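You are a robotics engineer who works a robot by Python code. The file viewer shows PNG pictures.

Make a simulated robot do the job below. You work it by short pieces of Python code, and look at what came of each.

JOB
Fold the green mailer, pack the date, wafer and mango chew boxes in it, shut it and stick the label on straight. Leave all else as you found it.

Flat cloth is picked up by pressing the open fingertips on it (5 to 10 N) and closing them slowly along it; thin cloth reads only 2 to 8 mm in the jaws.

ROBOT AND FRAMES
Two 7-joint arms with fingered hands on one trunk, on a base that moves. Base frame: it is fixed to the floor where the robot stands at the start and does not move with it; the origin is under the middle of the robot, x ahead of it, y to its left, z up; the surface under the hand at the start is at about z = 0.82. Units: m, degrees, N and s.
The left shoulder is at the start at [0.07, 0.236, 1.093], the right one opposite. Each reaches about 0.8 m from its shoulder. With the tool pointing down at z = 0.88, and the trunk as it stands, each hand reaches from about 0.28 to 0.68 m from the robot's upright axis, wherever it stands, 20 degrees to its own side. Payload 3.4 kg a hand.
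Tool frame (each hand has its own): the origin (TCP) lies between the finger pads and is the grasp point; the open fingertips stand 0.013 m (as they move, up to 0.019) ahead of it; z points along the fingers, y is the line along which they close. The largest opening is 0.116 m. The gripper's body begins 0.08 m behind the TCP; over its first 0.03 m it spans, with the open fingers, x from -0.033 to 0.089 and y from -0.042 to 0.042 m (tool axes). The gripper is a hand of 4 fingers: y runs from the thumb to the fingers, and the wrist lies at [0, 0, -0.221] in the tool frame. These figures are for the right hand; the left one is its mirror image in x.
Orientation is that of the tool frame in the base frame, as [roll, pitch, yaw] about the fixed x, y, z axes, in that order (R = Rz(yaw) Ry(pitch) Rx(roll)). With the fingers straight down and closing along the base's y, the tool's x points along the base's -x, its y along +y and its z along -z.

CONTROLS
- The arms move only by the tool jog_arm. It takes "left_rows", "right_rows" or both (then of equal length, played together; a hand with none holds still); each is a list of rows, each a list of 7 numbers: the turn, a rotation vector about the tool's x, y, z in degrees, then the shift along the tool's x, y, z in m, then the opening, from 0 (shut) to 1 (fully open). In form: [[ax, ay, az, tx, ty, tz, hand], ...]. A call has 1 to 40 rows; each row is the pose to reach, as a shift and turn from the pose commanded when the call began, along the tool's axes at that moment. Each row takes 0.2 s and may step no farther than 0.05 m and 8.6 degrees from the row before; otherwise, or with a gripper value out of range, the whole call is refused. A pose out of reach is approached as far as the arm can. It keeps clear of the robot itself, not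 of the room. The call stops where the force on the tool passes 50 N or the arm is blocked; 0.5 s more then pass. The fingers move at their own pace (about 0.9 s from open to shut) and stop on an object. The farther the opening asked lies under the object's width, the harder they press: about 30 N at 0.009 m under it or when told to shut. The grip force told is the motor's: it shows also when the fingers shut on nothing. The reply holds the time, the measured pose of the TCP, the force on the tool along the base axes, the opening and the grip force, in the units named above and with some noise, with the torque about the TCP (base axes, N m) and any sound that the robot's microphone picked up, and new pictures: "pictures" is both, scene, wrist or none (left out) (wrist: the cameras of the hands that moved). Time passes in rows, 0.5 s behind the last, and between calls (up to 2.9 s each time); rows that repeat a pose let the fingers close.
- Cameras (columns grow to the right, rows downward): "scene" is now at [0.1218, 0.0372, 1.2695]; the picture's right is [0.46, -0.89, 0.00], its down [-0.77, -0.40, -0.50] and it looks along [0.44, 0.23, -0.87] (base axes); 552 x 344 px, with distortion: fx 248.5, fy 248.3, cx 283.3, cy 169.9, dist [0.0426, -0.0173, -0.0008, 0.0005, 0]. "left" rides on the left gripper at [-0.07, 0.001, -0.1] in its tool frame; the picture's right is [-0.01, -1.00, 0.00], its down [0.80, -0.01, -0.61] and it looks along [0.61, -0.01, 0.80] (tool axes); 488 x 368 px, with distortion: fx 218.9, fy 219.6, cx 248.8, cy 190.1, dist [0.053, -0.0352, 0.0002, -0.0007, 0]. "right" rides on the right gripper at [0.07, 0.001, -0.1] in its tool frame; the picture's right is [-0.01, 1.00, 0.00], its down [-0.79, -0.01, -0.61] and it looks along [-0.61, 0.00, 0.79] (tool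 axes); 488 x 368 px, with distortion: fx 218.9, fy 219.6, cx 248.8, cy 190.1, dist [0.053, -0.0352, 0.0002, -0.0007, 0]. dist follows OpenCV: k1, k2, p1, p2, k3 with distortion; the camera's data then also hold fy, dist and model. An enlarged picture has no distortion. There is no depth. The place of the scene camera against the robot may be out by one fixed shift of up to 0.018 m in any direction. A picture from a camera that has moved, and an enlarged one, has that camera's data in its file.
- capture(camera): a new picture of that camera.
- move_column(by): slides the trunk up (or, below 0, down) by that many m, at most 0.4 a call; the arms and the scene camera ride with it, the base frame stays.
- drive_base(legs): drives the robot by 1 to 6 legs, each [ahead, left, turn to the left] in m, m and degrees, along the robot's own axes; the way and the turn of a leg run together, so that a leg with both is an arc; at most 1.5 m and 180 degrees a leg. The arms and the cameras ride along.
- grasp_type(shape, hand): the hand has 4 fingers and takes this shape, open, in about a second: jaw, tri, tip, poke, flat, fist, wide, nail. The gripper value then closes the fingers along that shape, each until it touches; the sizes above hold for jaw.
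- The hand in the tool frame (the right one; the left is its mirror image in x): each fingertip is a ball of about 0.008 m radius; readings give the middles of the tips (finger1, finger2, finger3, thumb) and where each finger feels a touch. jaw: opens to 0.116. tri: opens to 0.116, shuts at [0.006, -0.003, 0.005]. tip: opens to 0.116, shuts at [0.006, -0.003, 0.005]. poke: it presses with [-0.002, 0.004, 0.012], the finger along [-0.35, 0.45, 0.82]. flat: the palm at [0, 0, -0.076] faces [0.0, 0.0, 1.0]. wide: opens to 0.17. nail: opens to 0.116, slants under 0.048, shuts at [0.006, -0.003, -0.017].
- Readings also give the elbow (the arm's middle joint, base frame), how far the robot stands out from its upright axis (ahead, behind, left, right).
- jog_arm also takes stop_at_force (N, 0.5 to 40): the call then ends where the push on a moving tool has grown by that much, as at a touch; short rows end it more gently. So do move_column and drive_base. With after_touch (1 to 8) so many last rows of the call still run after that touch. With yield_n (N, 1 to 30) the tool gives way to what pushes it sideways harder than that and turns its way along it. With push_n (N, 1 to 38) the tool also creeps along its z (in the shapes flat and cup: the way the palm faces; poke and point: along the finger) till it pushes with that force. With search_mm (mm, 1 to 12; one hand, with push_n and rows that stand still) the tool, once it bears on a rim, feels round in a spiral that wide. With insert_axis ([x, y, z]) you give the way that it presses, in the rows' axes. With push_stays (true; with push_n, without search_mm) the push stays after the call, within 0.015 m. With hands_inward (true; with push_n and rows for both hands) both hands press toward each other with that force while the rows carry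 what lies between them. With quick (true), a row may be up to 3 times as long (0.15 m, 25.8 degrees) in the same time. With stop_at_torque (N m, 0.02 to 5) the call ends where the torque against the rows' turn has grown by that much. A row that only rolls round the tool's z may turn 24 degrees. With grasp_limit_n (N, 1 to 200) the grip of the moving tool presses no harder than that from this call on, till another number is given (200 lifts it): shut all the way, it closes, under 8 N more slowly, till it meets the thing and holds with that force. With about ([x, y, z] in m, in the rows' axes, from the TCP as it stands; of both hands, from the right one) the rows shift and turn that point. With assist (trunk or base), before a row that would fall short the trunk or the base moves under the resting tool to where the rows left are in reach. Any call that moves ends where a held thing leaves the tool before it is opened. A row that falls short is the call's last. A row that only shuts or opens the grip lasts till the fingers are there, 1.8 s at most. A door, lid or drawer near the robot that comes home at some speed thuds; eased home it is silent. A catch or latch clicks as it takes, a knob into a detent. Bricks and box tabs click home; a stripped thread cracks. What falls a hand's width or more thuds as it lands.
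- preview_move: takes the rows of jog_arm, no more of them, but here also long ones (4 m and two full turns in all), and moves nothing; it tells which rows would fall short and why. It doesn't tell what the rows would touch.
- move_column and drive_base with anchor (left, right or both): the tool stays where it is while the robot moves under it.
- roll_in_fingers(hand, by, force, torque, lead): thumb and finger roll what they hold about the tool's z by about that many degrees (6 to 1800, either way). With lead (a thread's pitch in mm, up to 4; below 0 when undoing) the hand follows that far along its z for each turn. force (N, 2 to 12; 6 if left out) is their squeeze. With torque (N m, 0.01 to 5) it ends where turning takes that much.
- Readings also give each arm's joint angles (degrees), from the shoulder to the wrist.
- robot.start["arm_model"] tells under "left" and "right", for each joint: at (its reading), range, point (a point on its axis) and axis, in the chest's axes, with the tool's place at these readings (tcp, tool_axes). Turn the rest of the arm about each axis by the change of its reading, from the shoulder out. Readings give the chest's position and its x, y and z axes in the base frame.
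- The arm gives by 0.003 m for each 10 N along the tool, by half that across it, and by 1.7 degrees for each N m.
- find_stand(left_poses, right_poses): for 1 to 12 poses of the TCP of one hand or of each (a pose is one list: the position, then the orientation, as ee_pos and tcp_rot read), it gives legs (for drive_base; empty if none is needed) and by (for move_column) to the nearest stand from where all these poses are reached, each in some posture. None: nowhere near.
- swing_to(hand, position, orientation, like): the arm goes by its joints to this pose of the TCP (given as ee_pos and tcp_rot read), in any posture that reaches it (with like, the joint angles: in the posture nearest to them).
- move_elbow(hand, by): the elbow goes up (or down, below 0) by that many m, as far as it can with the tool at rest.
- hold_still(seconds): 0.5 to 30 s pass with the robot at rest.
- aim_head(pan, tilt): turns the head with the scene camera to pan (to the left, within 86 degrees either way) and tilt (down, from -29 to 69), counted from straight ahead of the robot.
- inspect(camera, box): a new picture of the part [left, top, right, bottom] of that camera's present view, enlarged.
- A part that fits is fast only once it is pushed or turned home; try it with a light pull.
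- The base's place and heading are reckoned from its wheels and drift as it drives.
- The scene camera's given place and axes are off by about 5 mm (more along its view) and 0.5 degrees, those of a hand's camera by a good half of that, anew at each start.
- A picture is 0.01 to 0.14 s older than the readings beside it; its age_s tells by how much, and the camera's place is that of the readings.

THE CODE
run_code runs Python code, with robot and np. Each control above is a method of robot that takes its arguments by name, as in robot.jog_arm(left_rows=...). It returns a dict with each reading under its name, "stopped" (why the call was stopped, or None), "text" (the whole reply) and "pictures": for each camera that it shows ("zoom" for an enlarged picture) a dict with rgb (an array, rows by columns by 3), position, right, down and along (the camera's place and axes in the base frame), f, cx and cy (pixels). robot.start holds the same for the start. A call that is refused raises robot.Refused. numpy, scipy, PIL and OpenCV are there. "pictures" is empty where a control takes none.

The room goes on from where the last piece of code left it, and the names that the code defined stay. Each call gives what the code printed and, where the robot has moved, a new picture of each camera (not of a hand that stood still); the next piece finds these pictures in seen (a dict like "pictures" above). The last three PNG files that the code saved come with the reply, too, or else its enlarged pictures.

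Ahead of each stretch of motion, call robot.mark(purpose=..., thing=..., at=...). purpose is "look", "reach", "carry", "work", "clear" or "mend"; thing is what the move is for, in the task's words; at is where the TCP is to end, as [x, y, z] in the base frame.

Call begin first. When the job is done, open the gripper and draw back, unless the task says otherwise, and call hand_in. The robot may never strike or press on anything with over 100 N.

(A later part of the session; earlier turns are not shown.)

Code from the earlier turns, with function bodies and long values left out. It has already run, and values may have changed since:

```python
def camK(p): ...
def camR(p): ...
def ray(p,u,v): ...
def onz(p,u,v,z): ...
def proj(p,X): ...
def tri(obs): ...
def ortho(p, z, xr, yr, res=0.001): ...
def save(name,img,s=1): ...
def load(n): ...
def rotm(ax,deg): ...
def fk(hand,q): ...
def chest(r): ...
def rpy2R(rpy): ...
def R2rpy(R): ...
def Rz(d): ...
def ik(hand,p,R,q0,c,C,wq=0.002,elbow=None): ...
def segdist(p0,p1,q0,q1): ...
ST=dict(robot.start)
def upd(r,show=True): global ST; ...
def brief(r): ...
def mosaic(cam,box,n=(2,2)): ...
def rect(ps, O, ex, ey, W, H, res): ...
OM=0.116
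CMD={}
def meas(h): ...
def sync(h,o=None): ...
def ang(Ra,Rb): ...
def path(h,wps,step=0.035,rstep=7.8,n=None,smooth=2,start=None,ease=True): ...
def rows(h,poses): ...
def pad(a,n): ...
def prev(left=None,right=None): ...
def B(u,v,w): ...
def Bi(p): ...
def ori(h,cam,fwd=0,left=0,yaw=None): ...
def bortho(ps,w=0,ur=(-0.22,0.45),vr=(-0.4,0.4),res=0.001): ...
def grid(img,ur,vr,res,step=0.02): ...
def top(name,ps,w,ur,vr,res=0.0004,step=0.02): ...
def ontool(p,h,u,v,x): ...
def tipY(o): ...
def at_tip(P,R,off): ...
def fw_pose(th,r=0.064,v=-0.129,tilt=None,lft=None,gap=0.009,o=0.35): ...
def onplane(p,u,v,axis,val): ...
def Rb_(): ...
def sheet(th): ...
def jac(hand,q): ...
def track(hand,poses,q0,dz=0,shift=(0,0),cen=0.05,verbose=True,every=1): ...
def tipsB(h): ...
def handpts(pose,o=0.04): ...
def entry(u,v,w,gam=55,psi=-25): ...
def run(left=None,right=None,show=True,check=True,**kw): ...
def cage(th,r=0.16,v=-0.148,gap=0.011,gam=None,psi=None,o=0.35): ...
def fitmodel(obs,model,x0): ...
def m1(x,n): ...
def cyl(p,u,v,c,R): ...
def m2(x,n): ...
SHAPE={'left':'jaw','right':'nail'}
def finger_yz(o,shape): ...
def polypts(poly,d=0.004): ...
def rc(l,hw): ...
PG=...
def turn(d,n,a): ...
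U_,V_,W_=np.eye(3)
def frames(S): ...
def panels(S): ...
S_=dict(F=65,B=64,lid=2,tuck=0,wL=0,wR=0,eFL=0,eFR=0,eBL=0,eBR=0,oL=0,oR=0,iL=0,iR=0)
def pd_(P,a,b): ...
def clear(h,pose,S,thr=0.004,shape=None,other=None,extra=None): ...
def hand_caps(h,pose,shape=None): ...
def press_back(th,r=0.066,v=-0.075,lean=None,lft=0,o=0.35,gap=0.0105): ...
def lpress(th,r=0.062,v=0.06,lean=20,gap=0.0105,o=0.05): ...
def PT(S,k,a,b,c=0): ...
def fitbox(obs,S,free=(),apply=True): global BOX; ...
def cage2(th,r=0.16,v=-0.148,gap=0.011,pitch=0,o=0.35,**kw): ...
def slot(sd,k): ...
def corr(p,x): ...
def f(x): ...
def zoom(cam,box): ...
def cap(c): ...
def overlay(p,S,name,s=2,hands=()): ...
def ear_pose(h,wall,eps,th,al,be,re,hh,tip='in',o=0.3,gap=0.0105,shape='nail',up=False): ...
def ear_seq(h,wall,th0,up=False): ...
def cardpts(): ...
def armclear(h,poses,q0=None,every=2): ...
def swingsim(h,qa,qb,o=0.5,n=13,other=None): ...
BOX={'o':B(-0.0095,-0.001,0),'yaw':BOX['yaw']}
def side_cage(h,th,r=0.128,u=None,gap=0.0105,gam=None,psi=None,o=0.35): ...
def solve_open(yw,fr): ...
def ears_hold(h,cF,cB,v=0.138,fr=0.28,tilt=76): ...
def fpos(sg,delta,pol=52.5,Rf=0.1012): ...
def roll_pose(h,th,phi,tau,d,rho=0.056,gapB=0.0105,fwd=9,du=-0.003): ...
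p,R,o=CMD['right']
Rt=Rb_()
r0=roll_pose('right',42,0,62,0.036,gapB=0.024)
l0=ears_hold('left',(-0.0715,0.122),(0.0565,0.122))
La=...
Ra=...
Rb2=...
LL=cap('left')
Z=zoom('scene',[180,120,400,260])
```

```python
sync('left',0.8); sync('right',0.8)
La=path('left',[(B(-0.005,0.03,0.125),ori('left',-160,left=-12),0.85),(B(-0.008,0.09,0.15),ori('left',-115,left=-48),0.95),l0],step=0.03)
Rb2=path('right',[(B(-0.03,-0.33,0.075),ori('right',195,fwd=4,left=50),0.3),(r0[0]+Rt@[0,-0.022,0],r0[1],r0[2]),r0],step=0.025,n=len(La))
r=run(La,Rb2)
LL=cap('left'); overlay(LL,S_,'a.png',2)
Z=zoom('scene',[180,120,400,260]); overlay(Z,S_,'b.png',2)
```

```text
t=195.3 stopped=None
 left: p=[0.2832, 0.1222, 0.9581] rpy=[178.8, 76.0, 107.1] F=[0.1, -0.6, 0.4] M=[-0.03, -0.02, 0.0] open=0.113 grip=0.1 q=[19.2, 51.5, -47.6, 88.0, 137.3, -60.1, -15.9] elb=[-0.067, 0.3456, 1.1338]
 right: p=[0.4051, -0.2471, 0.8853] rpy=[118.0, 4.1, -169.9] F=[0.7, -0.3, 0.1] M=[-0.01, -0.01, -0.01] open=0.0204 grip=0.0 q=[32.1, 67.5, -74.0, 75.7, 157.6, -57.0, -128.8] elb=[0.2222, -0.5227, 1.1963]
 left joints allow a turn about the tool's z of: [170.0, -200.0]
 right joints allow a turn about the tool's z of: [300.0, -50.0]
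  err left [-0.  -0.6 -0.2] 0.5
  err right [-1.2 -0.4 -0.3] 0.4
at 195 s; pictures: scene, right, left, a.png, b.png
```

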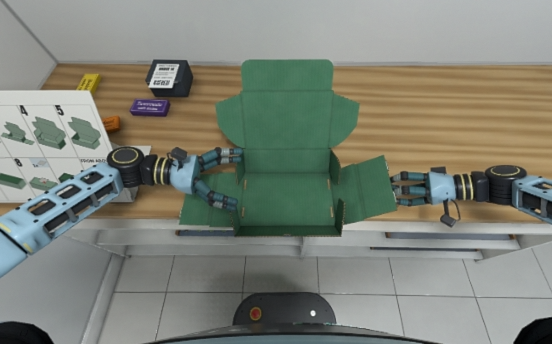

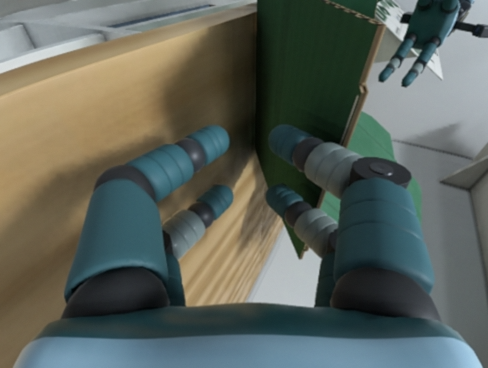

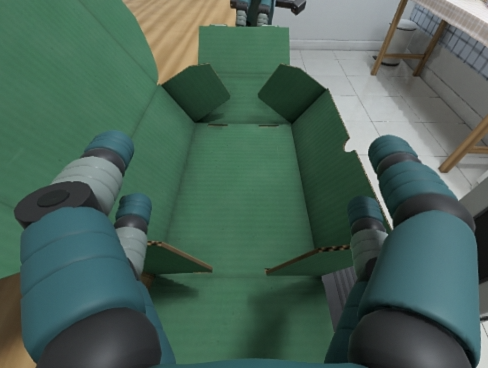

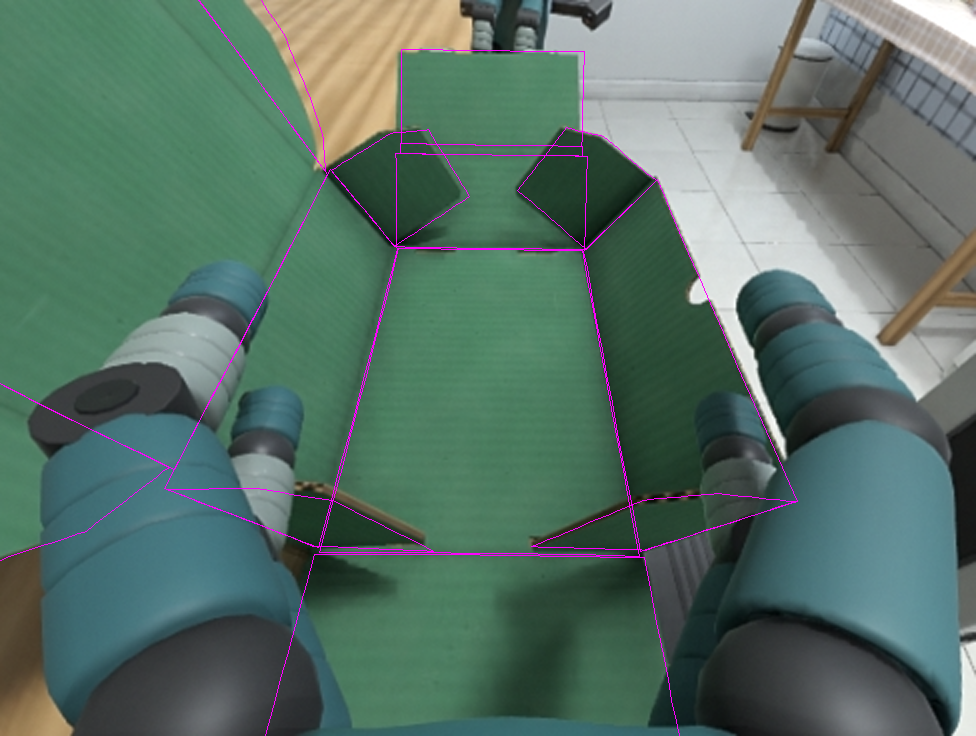

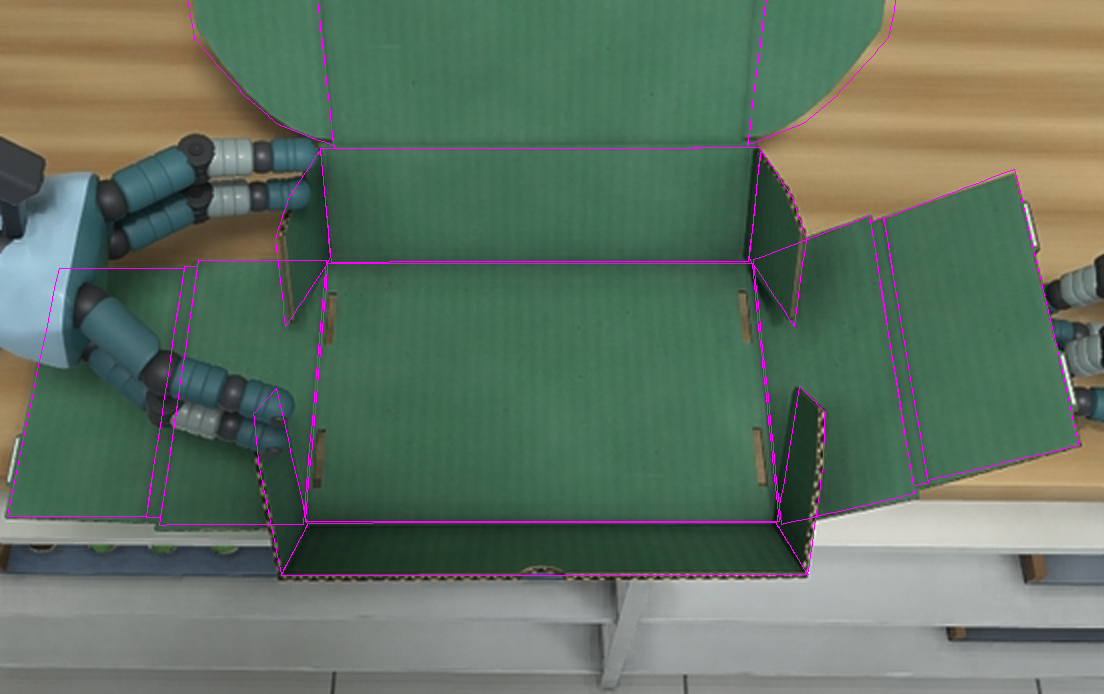

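```python
Z1=zoom('left',[150,50,350,150]); save('a.png',Z1['rgb'],2)
Z2=zoom('left',[130,215,370,300]); save('b.png',Z2['rgb'],2)
```

```text
at 195 s; pictures: a.png, b.png
```

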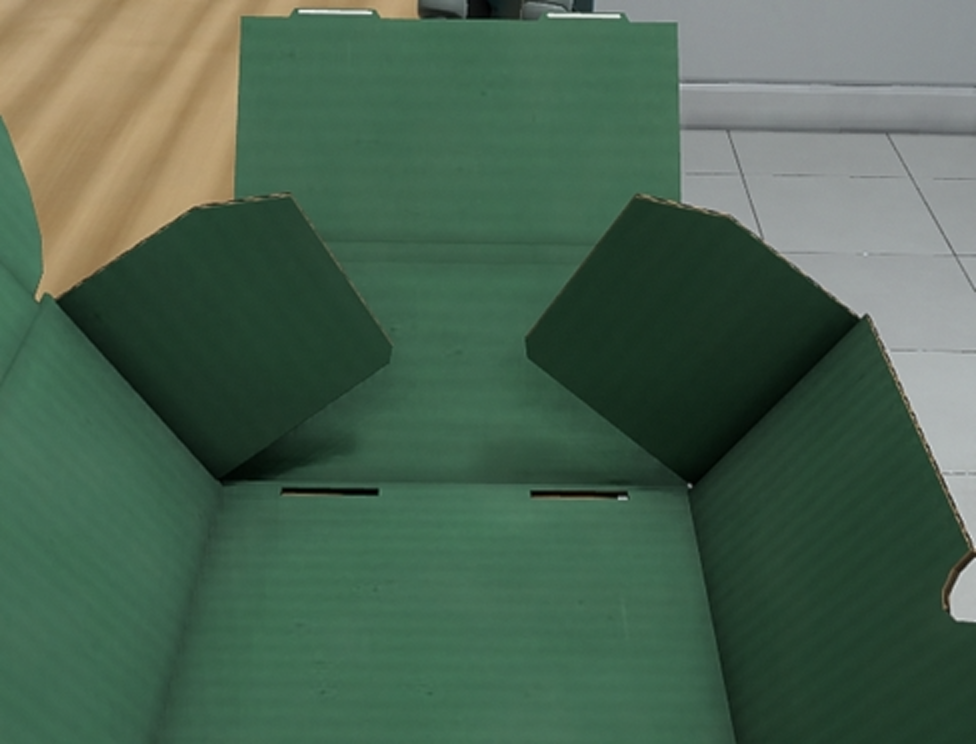

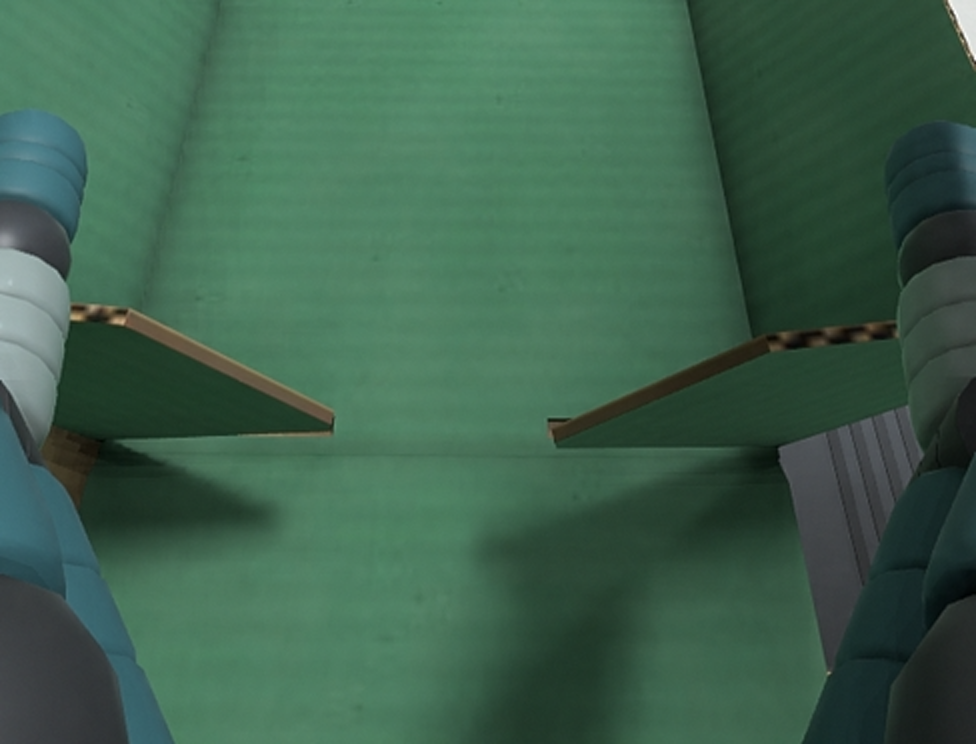

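```python
obs=[(Z1,slot('R',0),281,492,2),(Z1,slot('R',1),379,493,2),(Z1,slot('R',2),531,495,2),(Z1,slot('R',3),628,496,2),
(Z1,('eBR',0.077,0.061,0),290,194,2),(Z1,('eBR',0.053,0.073,0),197,205,2),(Z1,('eBR',0.077,0.007,0),391,347,2),
(Z1,('eFR',0.077,0.061,0),638,194,2),(Z1,('eFR',0.053,0.073,0),730,213,2),(Z1,('eFR',0.077,0.007,0),526,341,2),
(Z1,('F',0.077,-0.127,0),867,315,2),(Z1,('B',0.077,-0.127,0),45,294,2),(Z1,('iR',0.076,0.0765,0),241,17,2),(Z1,('iR',0.076,-0.0765,0),678,22,2),
(Z2,('eBL',0.077,0.061,0),127,316,2),(Z2,('eBL',0.077,0.007,0),333,422,2),(Z2,('eFL',0.077,0.061,0),767,344,2),(Z2,('eFL',0.077,0.007,0),552,435,2),(Z2,('base',-0.081,0.129,0.0015),780,452,2),
(Z,slot('L',0),332,293,2),(Z,slot('L',3),318,487,2),(Z,slot('R',0),742,293,2),(Z,slot('R',3),762,486,2)]
S_=fitbox(obs,S_,free=('F','B','eBL','eFL','eBR','eFR','oR'))
for k in ('eFL','eBL'): print(k,PT(S_,k,0.053,0.073).round(4),PT(S_,k,0.077,0.061).round(4))
print(tipsB('left'))
```

```text
shift [0.0013 0.0008 0.4058] {'F': np.float64(55.1), 'B': np.float64(58.2), 'eBL': np.float64(82.4), 'eFL': np.float64(79.4), 'eBR': np.float64(79.0), 'eFR': np.float64(81.0), 'oR': np.float64(40.7)} res [ 2.1  0.4  0.2  0.3  1.2 -0.  -0.3 -0.1 -0.5  0.1  0.8  1.4  1.4 -1.2 -0.7  0.3 -2.1  0.7 -0.3 -0.7 -3.5  1.9  5.9  4.9  0.2  0.1 -0.  -0.1 -1.5  0.8  1.7
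 -1.2  1.6 -1.1  0.4  0.6 -2.8  0.7 -0.2 -1.1 -0.6 -1.5  0.7 -2.7  1.2 -2.8]
{'o': array([0.3297, 0.0073, 0.82  ]), 'yaw': 18.27575783068373}
eFL [-0.0801  0.1368  0.0917] [-0.0539  0.1412  0.0953]
eBL [0.0748 0.134  0.0917] [0.0482 0.1372 0.094 ]
[[ 0.0572  0.1152  0.1555]
 [ 0.0578  0.1243  0.1199]
 [-0.0736  0.1231  0.1183]
 [-0.0733  0.115   0.1549]]
at 195 s; pictures: none, as the robot has not moved
```

```python
def fp(sg,dl,pol=53.0,Rf=0.1005): return fpos(sg,dl,pol,Rf)
a0=ears_hold('left',(-0.0795,0.112),(0.049,0.117),v=0.137)
a1=ears_hold('left',fp(-1,35.5),(0.0485,0.112),v=0.137)
a2=ears_hold('left',fp(-1,28),(0.062,0.109),v=0.137)
a3=ears_hold('left',fp(-1,23),(0.0712,0.1055),v=0.137)
a4=ears_hold('left',fp(-1,22),fp(1,31),v=0.137)
a5=ears_hold('left',fp(-1,20),fp(1,20),v=0.137)
for a,dF,dB in ((a0,35,32),(a1,35,32),(a2,28,32),(a3,23,32),(a4,22,31),(a5,20,20)): print(round(a[2],2),clear('left',a,dict(S_,F=90-dF,B=90-dB)))
P=path('left',[a0,a1,a2,a3,a4],step=0.008); P+=path('left',[a5],start=a4,n=4)
armclear('left',P)
robot.mark(purpose='work', thing='green mailer: hold its walls upright by the left ears', at=a5[0].tolist())
r=run(left=P+[a5]*2)
LL=cap('left'); overlay(LL,dict(S_,F=70,B=70),'a.png',2)
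```

```text
1.0 
0.98 f3dist/eFL:-0.3
0.98 f3dist/eFL:-0.4
0.99 f3dist/eFL:-0.4 f2dist/eBL:2.5
0.96 f2dist/eBL:-0.7 f3dist/eFL:-0.4 f2tip/eBL:3.1
0.7 f2dist/eBL:-0.7 f3dist/eFL:-0.3 f2tip/eBL:3.5
card clearance [75, 77, 67, 59, 60, 62, 62]
t=198.1 stopped=None
 left: p=[0.2889, 0.1248, 0.9369] rpy=[178.3, 76.2, 106.8] F=[0.3, 1.4, 5.6] M=[0.12, 0.04, -0.02] open=0.0816 grip=0.0 q=[20.8, 48.0, -49.4, 81.4, 137.5, -61.9, -19.2] elb=[-0.052, 0.338, 1.1266]
 right: p=[0.4048, -0.2472, 0.8854] rpy=[118.0, 4.1, -169.9] F=[0.4, 0.3, -0.1] M=[0.01, -0.03, -0.02] open=0.0204 grip=0.0 q=[32.1, 67.4, -74.0, 75.5, 157.6, -57.1, -128.8] elb=[0.2228, -0.5193, 1.1994]
 left_mean force: [-0.58, 0.83, 4.19]
 left_touch: [None, [0.0252, 0.0541, -0.0052], [0.0259, -0.0561, -0.0133], None]
 right_mean force: [0.0, -0.08, 0.1]
 left joints allow a turn about the tool's z of: [160.0, -200.0]
  err left [-1.8 -0.5  2.4] 0.5
at 198 s; pictures: scene, left, a.png
```

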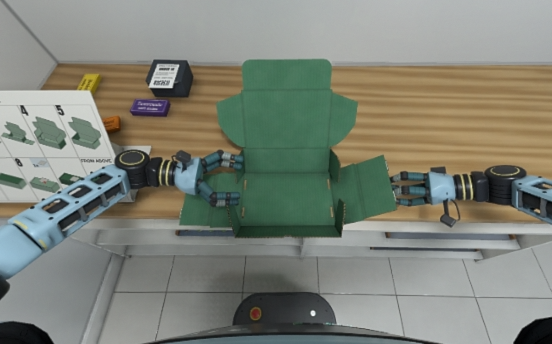

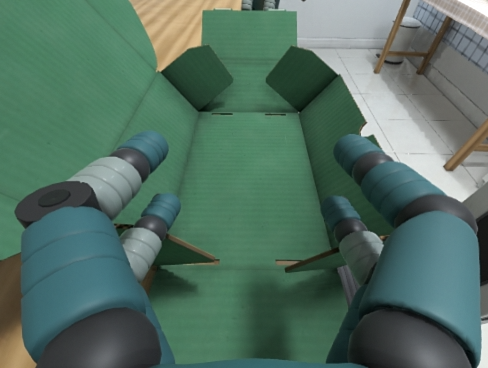

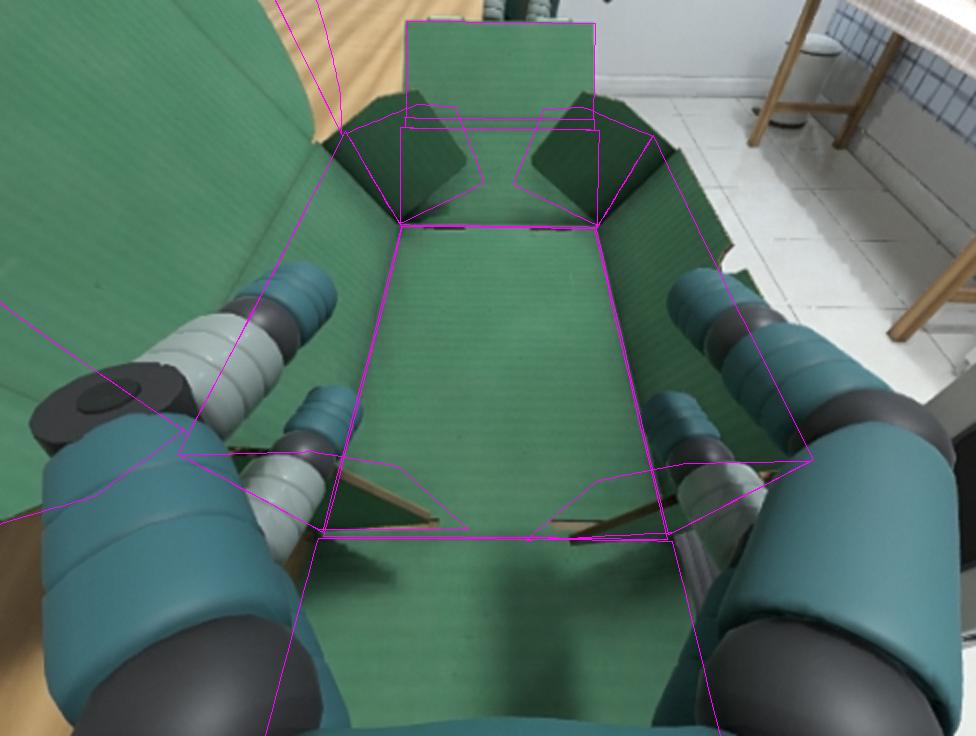

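```python
def fa(sg,absang,Rf=0.096): return fpos(sg,0,absang,Rf)
b0=ears_hold('left',(-0.056,0.108),(0.054,0.108),v=0.137)
b1=ears_hold('left',(-0.087,0.108),(0.042,0.114),v=0.137)
b2=ears_hold('left',fa(-1,94),(0.041,0.110),v=0.137)
b3=ears_hold('left',fa(-1,84),(0.058,0.108),v=0.137)
b4=ears_hold('left',fa(-1,75),(0.073,0.106),v=0.137)
b5=ears_hold('left',fa(-1,70.5),fa(1,89.5,0.099),v=0.137)
b6=ears_hold('left',fa(-1,70),fa(1,87),v=0.137)
b7=ears_hold('left',fa(-1,69),fa(1,78),v=0.137)
b8=ears_hold('left',fa(-1,68),fa(1,68),v=0.137)
P=path('left',[b0,b1,b2,b3,b4,b5,b6],step=0.008); P+=path('left',[b7,b8],start=b6,n=5)
robot.mark(purpose='mend', thing='green mailer: hold its walls upright by the left ears', at=b8[0].tolist())
r=run(left=P+[b8]*2)
LL=cap('left'); overlay(LL,dict(S_,F=76,B=76),'a.png',2)
```

```text
t=202.2 stopped=None
 left: p=[0.289, 0.1283, 0.9294] rpy=[-179.6, 76.1, 108.4] F=[0.9, 1.5, 4.5] M=[0.12, 0.19, -0.13] open=0.0653 grip=0.1 q=[20.3, 46.6, -48.4, 79.4, 136.2, -63.3, -19.2] elb=[-0.0521, 0.3348, 1.122]
 right: p=[0.405, -0.247, 0.8853] rpy=[118.0, 4.1, -169.9] F=[-0.1, -0.5, 0.3] M=[0.02, -0.03, 0.02] open=0.0204 grip=0.1 q=[32.0, 67.4, -74.0, 75.6, 157.7, -57.1, -128.8] elb=[0.221, -0.5248, 1.1982]
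 left_mean force: [1.57, 1.86, 5.94]
 left_touch: [None, [0.0257, 0.0471, -0.0114], [0.0266, -0.0498, -0.0218], None]
 right_mean force: [0.3, 0.02, 0.15]
 left joints allow a turn about the tool's z of: [160.0, -200.0]
  err left [-1.6  2.6  1.9] 0.3
at 202 s; pictures: scene, left, a.png
```

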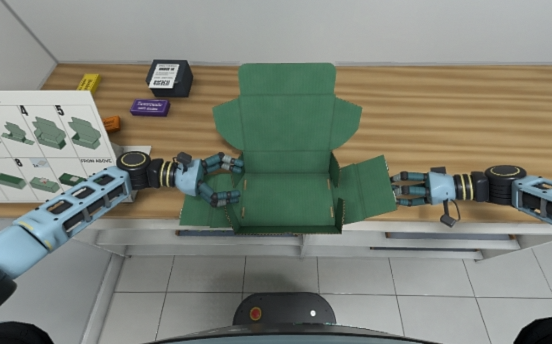

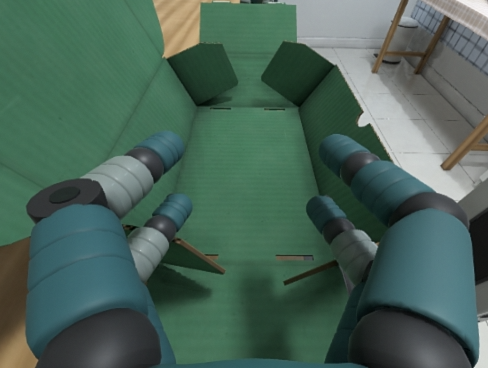

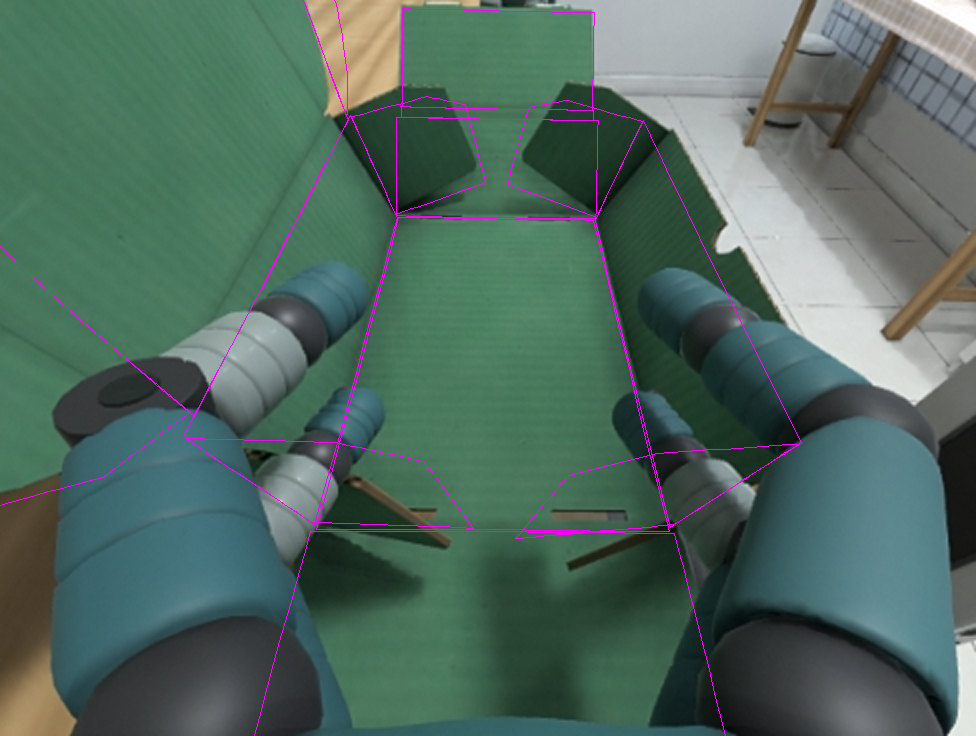

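```python
import inspect as _ins
print(S_, BOX)
ps=cap('scene'); pl=cap('left'); pr=cap('right')
save('a_scene.png',ps['rgb'],2); save('a_left.png',pl['rgb'],2); save('a_right.png',pr['rgb'],2)
```

```text
{'F': 55.07484973704007, 'B': 58.220914229769285, 'lid': 5.520596903371197, 'tuck': 0, 'wL': 0, 'wR': 0, 'eFL': 79.37397124020947, 'eFR': 81.04884644788608, 'eBL': 82.37968933873792, 'eBR': 79.02948330835234, 'oL': 0, 'oR': 40.71639241403276, 'iL': 0, 'iR': 0} {'o': array([0.3297, 0.0073, 0.82  ]), 'yaw': 18.27575783068373}
at 202 s; pictures: a_scene.png, a_left.png, a_right.png
```

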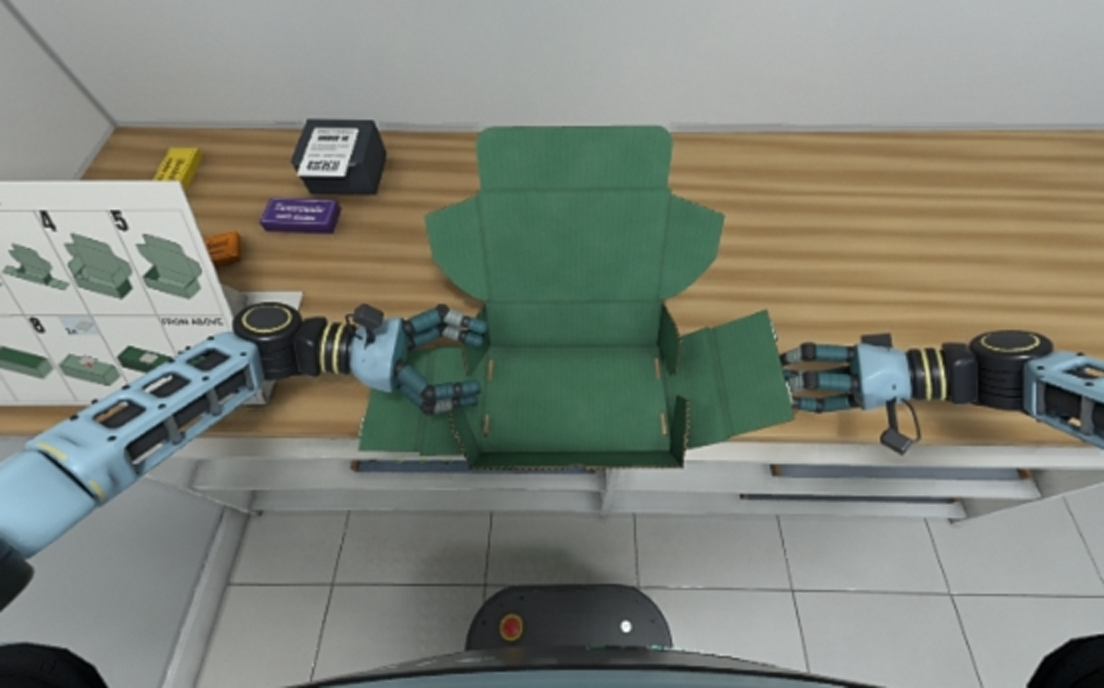

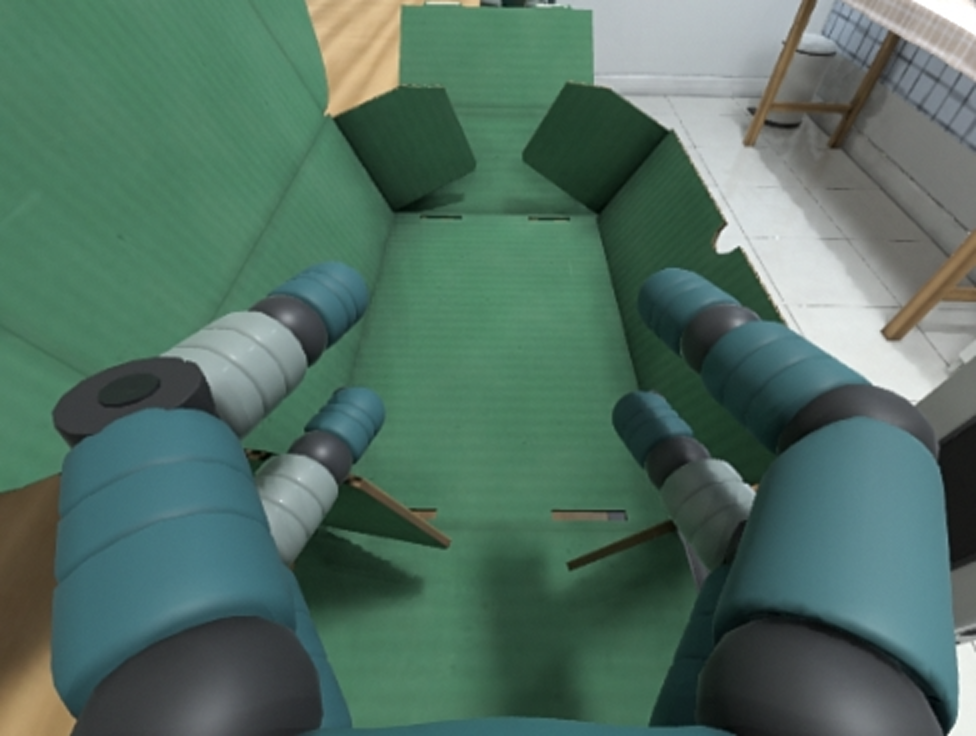

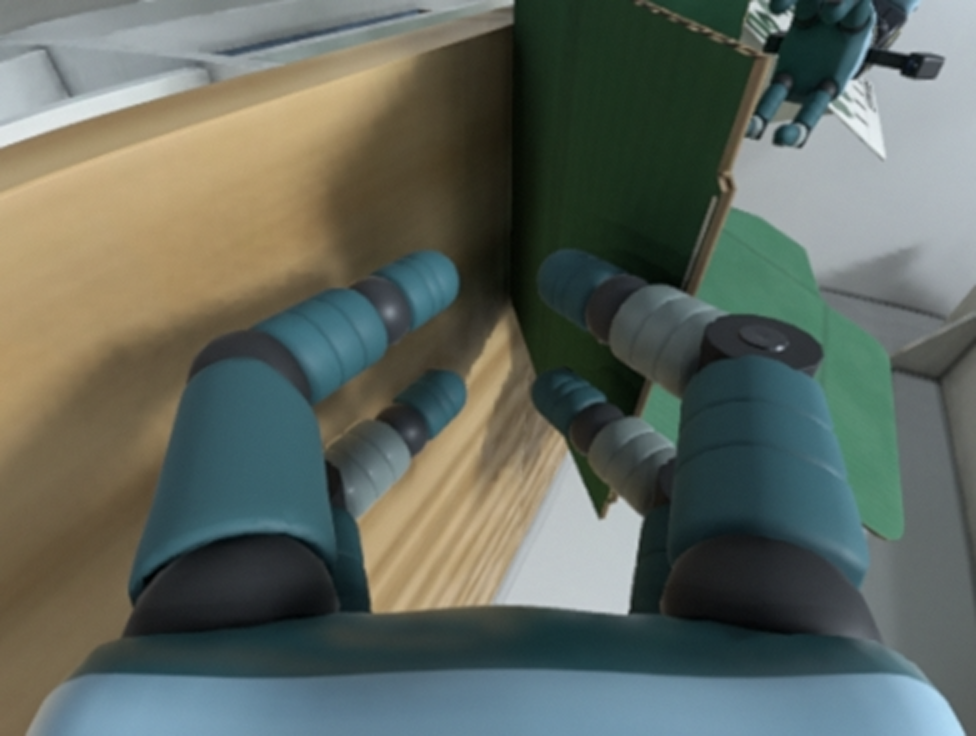

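```python
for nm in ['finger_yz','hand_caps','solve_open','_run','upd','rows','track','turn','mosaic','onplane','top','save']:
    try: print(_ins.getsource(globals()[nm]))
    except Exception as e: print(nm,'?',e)
print(OM, SHAPE, PG['ear'], PG['inner'], PG['outer'], PG['wing'])
print(ST['left_joint angles'], ST['right_joint angles'], ST['left_fingertips'])
print(tipsB('left').round(4))
for o in (0,0.3,0.56,1): print(o,finger_yz(o,'jaw'))
```

```text
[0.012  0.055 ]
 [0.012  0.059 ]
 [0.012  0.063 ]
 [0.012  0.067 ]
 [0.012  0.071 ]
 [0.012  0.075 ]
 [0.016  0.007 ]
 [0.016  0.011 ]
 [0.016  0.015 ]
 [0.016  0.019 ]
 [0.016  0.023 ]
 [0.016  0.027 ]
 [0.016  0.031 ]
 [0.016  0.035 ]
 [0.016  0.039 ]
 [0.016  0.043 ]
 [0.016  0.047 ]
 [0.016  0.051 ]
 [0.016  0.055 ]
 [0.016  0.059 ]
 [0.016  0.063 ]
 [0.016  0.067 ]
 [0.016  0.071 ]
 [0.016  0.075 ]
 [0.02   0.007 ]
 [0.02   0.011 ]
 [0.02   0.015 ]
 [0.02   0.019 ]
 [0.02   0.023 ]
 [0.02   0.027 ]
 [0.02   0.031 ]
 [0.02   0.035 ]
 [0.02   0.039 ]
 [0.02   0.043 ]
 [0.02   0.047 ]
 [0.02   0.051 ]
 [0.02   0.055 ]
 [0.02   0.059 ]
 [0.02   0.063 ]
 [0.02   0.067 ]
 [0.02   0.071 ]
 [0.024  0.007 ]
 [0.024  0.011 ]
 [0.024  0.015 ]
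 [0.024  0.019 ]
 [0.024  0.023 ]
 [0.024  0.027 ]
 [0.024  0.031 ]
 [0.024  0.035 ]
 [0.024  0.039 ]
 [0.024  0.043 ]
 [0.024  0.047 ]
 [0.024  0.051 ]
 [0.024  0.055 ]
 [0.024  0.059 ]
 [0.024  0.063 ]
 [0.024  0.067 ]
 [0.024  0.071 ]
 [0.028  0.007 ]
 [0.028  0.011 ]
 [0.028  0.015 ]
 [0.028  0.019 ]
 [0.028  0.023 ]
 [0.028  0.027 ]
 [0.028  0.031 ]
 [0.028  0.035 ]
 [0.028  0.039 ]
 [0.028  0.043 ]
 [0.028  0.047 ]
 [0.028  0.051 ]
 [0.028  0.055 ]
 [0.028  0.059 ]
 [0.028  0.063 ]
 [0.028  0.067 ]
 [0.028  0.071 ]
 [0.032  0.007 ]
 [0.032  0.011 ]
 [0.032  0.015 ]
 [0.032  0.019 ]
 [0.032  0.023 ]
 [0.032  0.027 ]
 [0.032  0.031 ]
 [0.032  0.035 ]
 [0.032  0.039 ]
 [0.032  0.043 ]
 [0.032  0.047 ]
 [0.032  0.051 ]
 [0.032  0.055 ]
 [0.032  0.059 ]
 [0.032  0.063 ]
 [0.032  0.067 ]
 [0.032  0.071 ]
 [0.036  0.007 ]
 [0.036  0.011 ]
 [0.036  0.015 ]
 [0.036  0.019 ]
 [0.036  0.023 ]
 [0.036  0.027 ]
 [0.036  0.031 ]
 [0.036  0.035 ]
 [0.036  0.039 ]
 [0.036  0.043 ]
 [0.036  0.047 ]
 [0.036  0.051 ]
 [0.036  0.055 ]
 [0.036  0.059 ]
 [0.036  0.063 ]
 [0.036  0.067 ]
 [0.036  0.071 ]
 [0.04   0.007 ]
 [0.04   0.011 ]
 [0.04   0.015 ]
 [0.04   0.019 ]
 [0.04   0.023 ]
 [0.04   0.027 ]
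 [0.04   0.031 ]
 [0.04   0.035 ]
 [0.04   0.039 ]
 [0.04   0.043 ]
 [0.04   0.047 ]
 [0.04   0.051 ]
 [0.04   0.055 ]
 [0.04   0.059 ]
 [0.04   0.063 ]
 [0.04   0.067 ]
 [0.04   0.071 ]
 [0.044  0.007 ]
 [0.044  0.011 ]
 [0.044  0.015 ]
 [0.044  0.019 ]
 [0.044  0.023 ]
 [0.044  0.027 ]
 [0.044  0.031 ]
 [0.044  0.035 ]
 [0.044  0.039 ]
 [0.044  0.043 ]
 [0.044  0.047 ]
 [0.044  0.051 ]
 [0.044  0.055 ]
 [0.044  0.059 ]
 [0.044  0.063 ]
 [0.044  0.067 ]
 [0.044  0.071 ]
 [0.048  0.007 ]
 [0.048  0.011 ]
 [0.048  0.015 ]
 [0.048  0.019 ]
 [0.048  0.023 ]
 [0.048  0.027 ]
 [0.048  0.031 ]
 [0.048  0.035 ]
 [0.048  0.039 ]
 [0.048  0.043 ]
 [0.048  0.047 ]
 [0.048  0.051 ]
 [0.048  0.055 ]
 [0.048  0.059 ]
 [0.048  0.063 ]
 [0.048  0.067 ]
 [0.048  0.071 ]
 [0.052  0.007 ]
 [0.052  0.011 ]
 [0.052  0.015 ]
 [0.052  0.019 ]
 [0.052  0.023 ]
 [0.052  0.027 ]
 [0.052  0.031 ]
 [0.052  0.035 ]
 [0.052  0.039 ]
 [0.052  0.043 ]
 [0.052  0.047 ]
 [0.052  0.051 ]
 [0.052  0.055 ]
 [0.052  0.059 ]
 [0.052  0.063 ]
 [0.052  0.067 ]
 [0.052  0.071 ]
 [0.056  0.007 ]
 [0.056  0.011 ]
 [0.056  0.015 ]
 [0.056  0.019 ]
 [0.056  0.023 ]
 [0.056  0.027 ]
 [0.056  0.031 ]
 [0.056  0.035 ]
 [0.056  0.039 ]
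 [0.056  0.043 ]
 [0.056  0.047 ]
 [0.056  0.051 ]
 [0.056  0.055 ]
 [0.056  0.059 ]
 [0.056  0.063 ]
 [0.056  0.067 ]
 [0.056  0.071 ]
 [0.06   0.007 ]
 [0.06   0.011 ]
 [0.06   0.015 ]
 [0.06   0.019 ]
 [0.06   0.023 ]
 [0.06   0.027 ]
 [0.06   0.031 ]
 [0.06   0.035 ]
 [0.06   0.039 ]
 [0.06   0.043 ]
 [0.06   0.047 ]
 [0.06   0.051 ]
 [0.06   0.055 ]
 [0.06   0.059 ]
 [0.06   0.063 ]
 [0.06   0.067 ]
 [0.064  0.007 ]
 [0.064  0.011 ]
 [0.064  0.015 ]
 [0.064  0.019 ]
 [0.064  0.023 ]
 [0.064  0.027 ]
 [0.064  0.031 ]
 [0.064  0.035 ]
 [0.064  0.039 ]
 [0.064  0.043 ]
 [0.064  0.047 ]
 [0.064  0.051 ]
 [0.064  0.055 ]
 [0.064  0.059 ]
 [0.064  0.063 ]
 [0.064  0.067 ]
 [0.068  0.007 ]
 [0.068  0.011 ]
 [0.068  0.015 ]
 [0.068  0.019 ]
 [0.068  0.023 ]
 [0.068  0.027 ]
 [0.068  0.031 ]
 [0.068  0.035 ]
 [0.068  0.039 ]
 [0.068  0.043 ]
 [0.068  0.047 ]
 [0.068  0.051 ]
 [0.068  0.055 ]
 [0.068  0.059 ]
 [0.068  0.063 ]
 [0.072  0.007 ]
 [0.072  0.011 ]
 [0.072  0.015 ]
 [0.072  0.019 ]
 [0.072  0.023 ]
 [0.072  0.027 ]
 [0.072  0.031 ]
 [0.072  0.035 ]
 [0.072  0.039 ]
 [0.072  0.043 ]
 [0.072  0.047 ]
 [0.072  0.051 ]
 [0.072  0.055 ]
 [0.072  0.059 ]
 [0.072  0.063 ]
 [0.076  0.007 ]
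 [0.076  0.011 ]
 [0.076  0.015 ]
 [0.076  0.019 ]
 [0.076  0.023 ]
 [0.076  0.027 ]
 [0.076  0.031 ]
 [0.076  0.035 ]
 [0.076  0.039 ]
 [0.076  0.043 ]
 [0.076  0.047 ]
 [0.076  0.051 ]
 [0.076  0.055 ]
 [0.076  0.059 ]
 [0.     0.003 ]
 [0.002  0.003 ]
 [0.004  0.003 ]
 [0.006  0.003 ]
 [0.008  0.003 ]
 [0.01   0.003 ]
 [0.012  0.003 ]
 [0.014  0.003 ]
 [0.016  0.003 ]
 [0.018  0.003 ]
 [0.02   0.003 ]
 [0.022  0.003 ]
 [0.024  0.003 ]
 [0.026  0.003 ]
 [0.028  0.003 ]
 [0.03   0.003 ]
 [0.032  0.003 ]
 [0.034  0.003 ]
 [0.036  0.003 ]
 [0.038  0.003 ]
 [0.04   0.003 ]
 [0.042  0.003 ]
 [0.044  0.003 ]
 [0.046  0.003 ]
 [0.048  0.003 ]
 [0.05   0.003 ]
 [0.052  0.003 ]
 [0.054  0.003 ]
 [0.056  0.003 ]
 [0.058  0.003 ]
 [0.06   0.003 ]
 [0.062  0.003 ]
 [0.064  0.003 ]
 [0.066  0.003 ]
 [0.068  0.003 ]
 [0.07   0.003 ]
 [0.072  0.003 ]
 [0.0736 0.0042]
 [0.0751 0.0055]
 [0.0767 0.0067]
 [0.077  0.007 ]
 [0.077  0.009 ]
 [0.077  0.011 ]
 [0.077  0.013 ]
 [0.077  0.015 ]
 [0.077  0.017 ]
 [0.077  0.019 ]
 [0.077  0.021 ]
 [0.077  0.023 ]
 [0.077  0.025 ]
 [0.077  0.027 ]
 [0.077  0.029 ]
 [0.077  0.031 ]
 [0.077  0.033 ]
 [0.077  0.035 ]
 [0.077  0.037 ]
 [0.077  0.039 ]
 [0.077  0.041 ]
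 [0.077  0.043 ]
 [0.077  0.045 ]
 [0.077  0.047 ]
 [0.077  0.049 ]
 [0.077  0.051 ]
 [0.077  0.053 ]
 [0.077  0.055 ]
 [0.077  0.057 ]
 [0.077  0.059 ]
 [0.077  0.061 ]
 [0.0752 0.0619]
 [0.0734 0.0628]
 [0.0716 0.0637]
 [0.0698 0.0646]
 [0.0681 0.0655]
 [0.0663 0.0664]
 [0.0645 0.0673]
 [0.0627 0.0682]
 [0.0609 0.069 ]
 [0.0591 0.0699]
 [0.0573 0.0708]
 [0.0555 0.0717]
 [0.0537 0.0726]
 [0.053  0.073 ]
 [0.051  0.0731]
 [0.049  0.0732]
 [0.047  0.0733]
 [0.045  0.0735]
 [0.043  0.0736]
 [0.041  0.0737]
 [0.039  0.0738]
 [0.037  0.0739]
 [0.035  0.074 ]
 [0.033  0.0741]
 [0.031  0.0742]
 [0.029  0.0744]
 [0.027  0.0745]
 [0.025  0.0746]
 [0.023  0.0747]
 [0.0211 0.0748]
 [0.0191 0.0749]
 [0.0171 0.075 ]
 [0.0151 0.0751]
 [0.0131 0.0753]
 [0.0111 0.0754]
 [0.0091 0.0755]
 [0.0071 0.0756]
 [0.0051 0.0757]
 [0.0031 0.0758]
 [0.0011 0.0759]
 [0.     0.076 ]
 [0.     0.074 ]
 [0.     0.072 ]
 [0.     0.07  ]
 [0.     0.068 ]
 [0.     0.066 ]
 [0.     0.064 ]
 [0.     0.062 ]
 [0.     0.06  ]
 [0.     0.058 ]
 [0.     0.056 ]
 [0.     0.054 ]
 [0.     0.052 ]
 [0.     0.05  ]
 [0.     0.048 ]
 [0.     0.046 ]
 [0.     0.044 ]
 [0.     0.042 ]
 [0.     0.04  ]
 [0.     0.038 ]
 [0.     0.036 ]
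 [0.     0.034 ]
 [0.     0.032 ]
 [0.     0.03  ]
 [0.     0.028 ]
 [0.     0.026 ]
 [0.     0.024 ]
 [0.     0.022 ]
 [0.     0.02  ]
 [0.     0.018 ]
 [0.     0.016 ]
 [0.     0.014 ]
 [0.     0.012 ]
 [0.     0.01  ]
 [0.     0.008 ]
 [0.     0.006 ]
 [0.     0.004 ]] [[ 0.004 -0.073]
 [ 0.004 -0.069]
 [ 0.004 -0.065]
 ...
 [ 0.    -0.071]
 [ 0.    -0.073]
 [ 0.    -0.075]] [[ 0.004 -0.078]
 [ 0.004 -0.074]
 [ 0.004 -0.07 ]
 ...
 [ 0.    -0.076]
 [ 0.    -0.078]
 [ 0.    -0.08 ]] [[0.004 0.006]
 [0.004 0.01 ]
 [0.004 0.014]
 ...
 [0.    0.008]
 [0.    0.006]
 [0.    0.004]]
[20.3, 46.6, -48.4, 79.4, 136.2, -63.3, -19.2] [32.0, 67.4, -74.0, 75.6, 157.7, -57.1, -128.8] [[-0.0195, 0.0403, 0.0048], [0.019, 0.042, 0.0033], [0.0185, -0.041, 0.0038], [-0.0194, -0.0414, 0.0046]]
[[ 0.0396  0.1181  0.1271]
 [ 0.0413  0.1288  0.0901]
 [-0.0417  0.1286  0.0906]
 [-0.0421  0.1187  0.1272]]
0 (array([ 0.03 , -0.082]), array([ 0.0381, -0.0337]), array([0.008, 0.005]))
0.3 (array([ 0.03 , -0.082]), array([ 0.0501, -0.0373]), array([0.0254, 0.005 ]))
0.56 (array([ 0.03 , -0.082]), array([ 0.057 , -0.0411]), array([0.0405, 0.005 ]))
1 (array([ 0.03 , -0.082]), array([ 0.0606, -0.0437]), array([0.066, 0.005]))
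at 202 s; pictures: none, as the robot has not moved
```

```python
print(OM, SHAPE)
for g in PG: print(g, PG[g].min(0), PG[g].max(0))
```

```text
0.116 {'left': 'jaw', 'right': 'jaw'}
wall [ 0.    -0.127] [0.077 0.127]
ear [0.    0.003] [0.077 0.076]
lid [ 0.    -0.119] [0.161 0.119]
tuck [ 0.    -0.113] [0.073 0.113]
wing [0.    0.002] [0.069 0.154]
outer [ 0.    -0.082] [0.078 0.082]
strip [ 0.    -0.078] [0.008 0.078]
inner [ 0.    -0.077] [0.076 0.077]
base [-0.08  -0.129] [0.08  0.129]
at 202 s; pictures: none, as the robot has not moved
```

```python
if '_fyz0' not in globals(): _fyz0=finger_yz
def finger_yz(o,shape):
    if shape!='wide': return _fyz0(o,shape)
    y=0.008+o*0.17/2; z=np.interp(y,[0.066,0.080,0.093],[0.005,-0.003,-0.014])
    m=np.array([0.030,-0.082]); t=np.array([y,z]); d=np.linalg.norm(t-m); e=(t-m)/d
    k=(m+t)/2+np.array([e[1],-e[0]])*np.sqrt(max(0.049**2-d*d/4,0))
    return m,k,t
def fab(sg,an,a,b=0.082):
    t=np.radians(an); return np.array([sg*(0.081+b*np.cos(t)-a*np.sin(t)),0,0.002+b*np.sin(t)+a*np.cos(t)])
def ears_wide(h,cF,cB,v,tilt,fr=0.28):
    sv=1 if h=='left' else -1; e=cB-cF; yw=np.linalg.norm(e)/2; e=e/(2*yw); upv=np.cross(e,V_); t=np.radians(tilt)
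    z=-sv*V_*np.sin(t)-upv*np.cos(t); cam=upv*np.sin(t)-sv*V_*np.cos(t); k=1 if h=='right' else -1
    x=cam*k; R=Rb_()@np.array([x,np.cross(z,x),z]).T
    os_=np.linspace(0,1,201); ys=[(lambda m,kn,tp:tp[0]*(1-fr)+kn[0]*fr)(*finger_yz(o,'wide')) for o in os_]
    o=float(np.interp(yw,ys,os_)); m,kn,tp=finger_yz(o,'wide'); zc=tp[1]*(1-fr)+kn[1]*fr
    return (at_tip(B(*((cF+cB)/2+[0,sv*v,0])),R,[-k*0.019,0,zc]),R,o)
PL=[(55,58,.048,.046,.136,78),(65,66,.047,.046,.135,82),(78,77,.047,.047,.132,86),(88,85,.048,.048,.130,88)]
W0=[ears_wide('left',fab(-1,f,aF),fab(1,b,aB),v,t) for f,b,aF,aB,v,t in PL]
for w,pl_ in zip(W0,PL): print(Bi(w[0]).round(4),round(w[2],3),fab(-1,pl_[0],pl_[2]).round(3),fab(1,pl_[1],pl_[3]).round(3))
up0=(W0[0][0]+[0,0,0.014],W0[0][1],1.0)
P=path('left',[up0]+W0,step=0.01)
print(Bi(CMD['left'][0]).round(4))
print(robot.preview_move(left_rows=rows('left',P))['text'][:400])
track('left',[up0]+W0,ST['left_joint angles']); armclear('left',P)
```

```text
[-0.0016  0.1064  0.1094] 0.995 [-0.089  0.     0.097] [0.085 0.    0.096]
[-0.0003  0.1187  0.1128] 0.793 [-0.073  0.     0.096] [0.072 0.    0.096]
[0.0007 0.1222 0.1106] 0.496 [-0.052  0.     0.092] [0.054 0.    0.092]
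[0.0017 0.122  0.1055] 0.284 [-0.036  0.     0.086] [0.04  0.    0.088]
[-0.      0.1247  0.1075]
every row is in reach
left fingertips at the last pose, as now bent (base frame): [[0.331, 0.131, 0.946], [0.333, 0.134, 0.908], [0.254, 0.108, 0.905], [0.254, 0.106, 0.943]]
0 [ 14.  40. -36.  81. 126. -67. -13.] err 0 0 elbow [-0.27  0.41  0.28] wrist [-0.    0.32  0.17]
1 [ 11.  35. -30.  78. 120. -71. -13.] err 0 0 elbow [-0.28  0.39  0.26] wrist [-0.    0.32  0.16]
2 [  9.  31. -23.  74. 118. -78. -15.] err 0 0 elbow [-0.28  0.37  0.25] wrist [-0.    0.34  0.14]
3 [ 10.  26. -19.  68. 118. -83. -18.] err 0 0 elbow [-0.28  0.36  0.24] wrist [0.   0.34 0.13]
4 [ 11.  24. -17.  64. 117. -86. -22.] err 0 0 elbow [-0.28  0.35  0.24] wrist [0.   0.34 0.11]
card clearance [62, 76, 65, 44, 42]
at 202 s; pictures: scene
```

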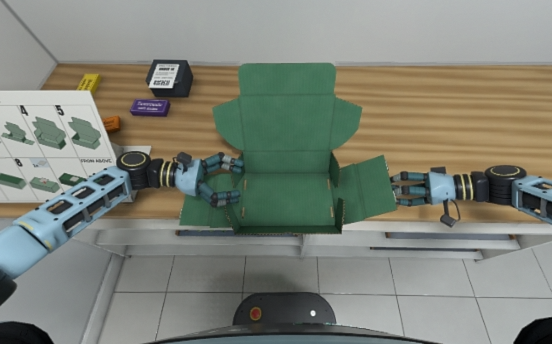

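```python
up0=(W0[0][0]+[0,0,0.016],W0[0][1],0.8)
robot.mark(purpose='mend',thing='green mailer: new hold on the left ears',at=[float(x) for x in up0[0]])
mid=(CMD['left'][0]+[0,0,0.014],CMD['left'][1],0.6)
run(left=path('left',[mid,up0],step=0.012))
r=upd(robot.grasp_type(shape='wide',hand='left')); SHAPE['left']='wide'; CMD['left']=CMD['left'][:2]+(1.0,)
print(ST['left_fingertips'])
pl=cap('left'); ps=zoom('scene',[170,120,380,250])
overlay(pl,S_,'a_left.png'); overlay(ps,S_,'a_scene.png')
```

```text
t=203.5 stopped=None
 left: p=[0.2935, 0.1084, 0.9462] rpy=[-179.6, 78.2, 108.6] F=[0.5, 0.4, 0.1] M=[0.01, -0.01, -0.04] open=0.0945 grip=0.1 q=[20.6, 46.9, -49.7, 83.0, 138.2, -60.7, -18.3] elb=[-0.0504, 0.3358, 1.1198]
 right: p=[0.4052, -0.2472, 0.8853] rpy=[118.0, 4.1, -169.9] F=[1.1, 0.0, 0.2] M=[-0.01, -0.02, -0.01] open=0.0204 grip=0.0 q=[32.1, 67.5, -74.0, 75.7, 157.6, -57.0, -128.8] elb=[0.221, -0.5248, 1.1982]
 left joints allow a turn about the tool's z of: [160.0, -200.0]
  err left [-1.3  0.6  0.8] 0.3
t=204.4 stopped=None
 left: p=[0.2937, 0.1082, 0.9462] rpy=[-179.6, 78.2, 108.6] F=[0.2, 0.4, -0.6] M=[-0.02, 0.01, -0.02] open=0.166 grip=0.1 q=[20.6, 46.9, -49.7, 83.1, 138.1, -60.6, -18.3] elb=[-0.0504, 0.3358, 1.1198]
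 right: p=[0.4052, -0.2472, 0.8853] rpy=[118.0, 4.1, -169.9] F=[0.0, 0.0, -0.7] M=[0.0, 0.0, 0.01] open=0.0204 grip=0.1 q=[32.0, 67.5, -74.0, 75.7, 157.7, -57.1, -128.8] elb=[0.221, -0.5248, 1.1982]
[[-0.0193, 0.0934, -0.0115], [0.0186, 0.093, -0.0116], [0.0191, -0.0926, -0.0109], [-0.0186, -0.0915, -0.0112]]
at 204 s; pictures: scene, left, a_left.png, a_scene.png
```

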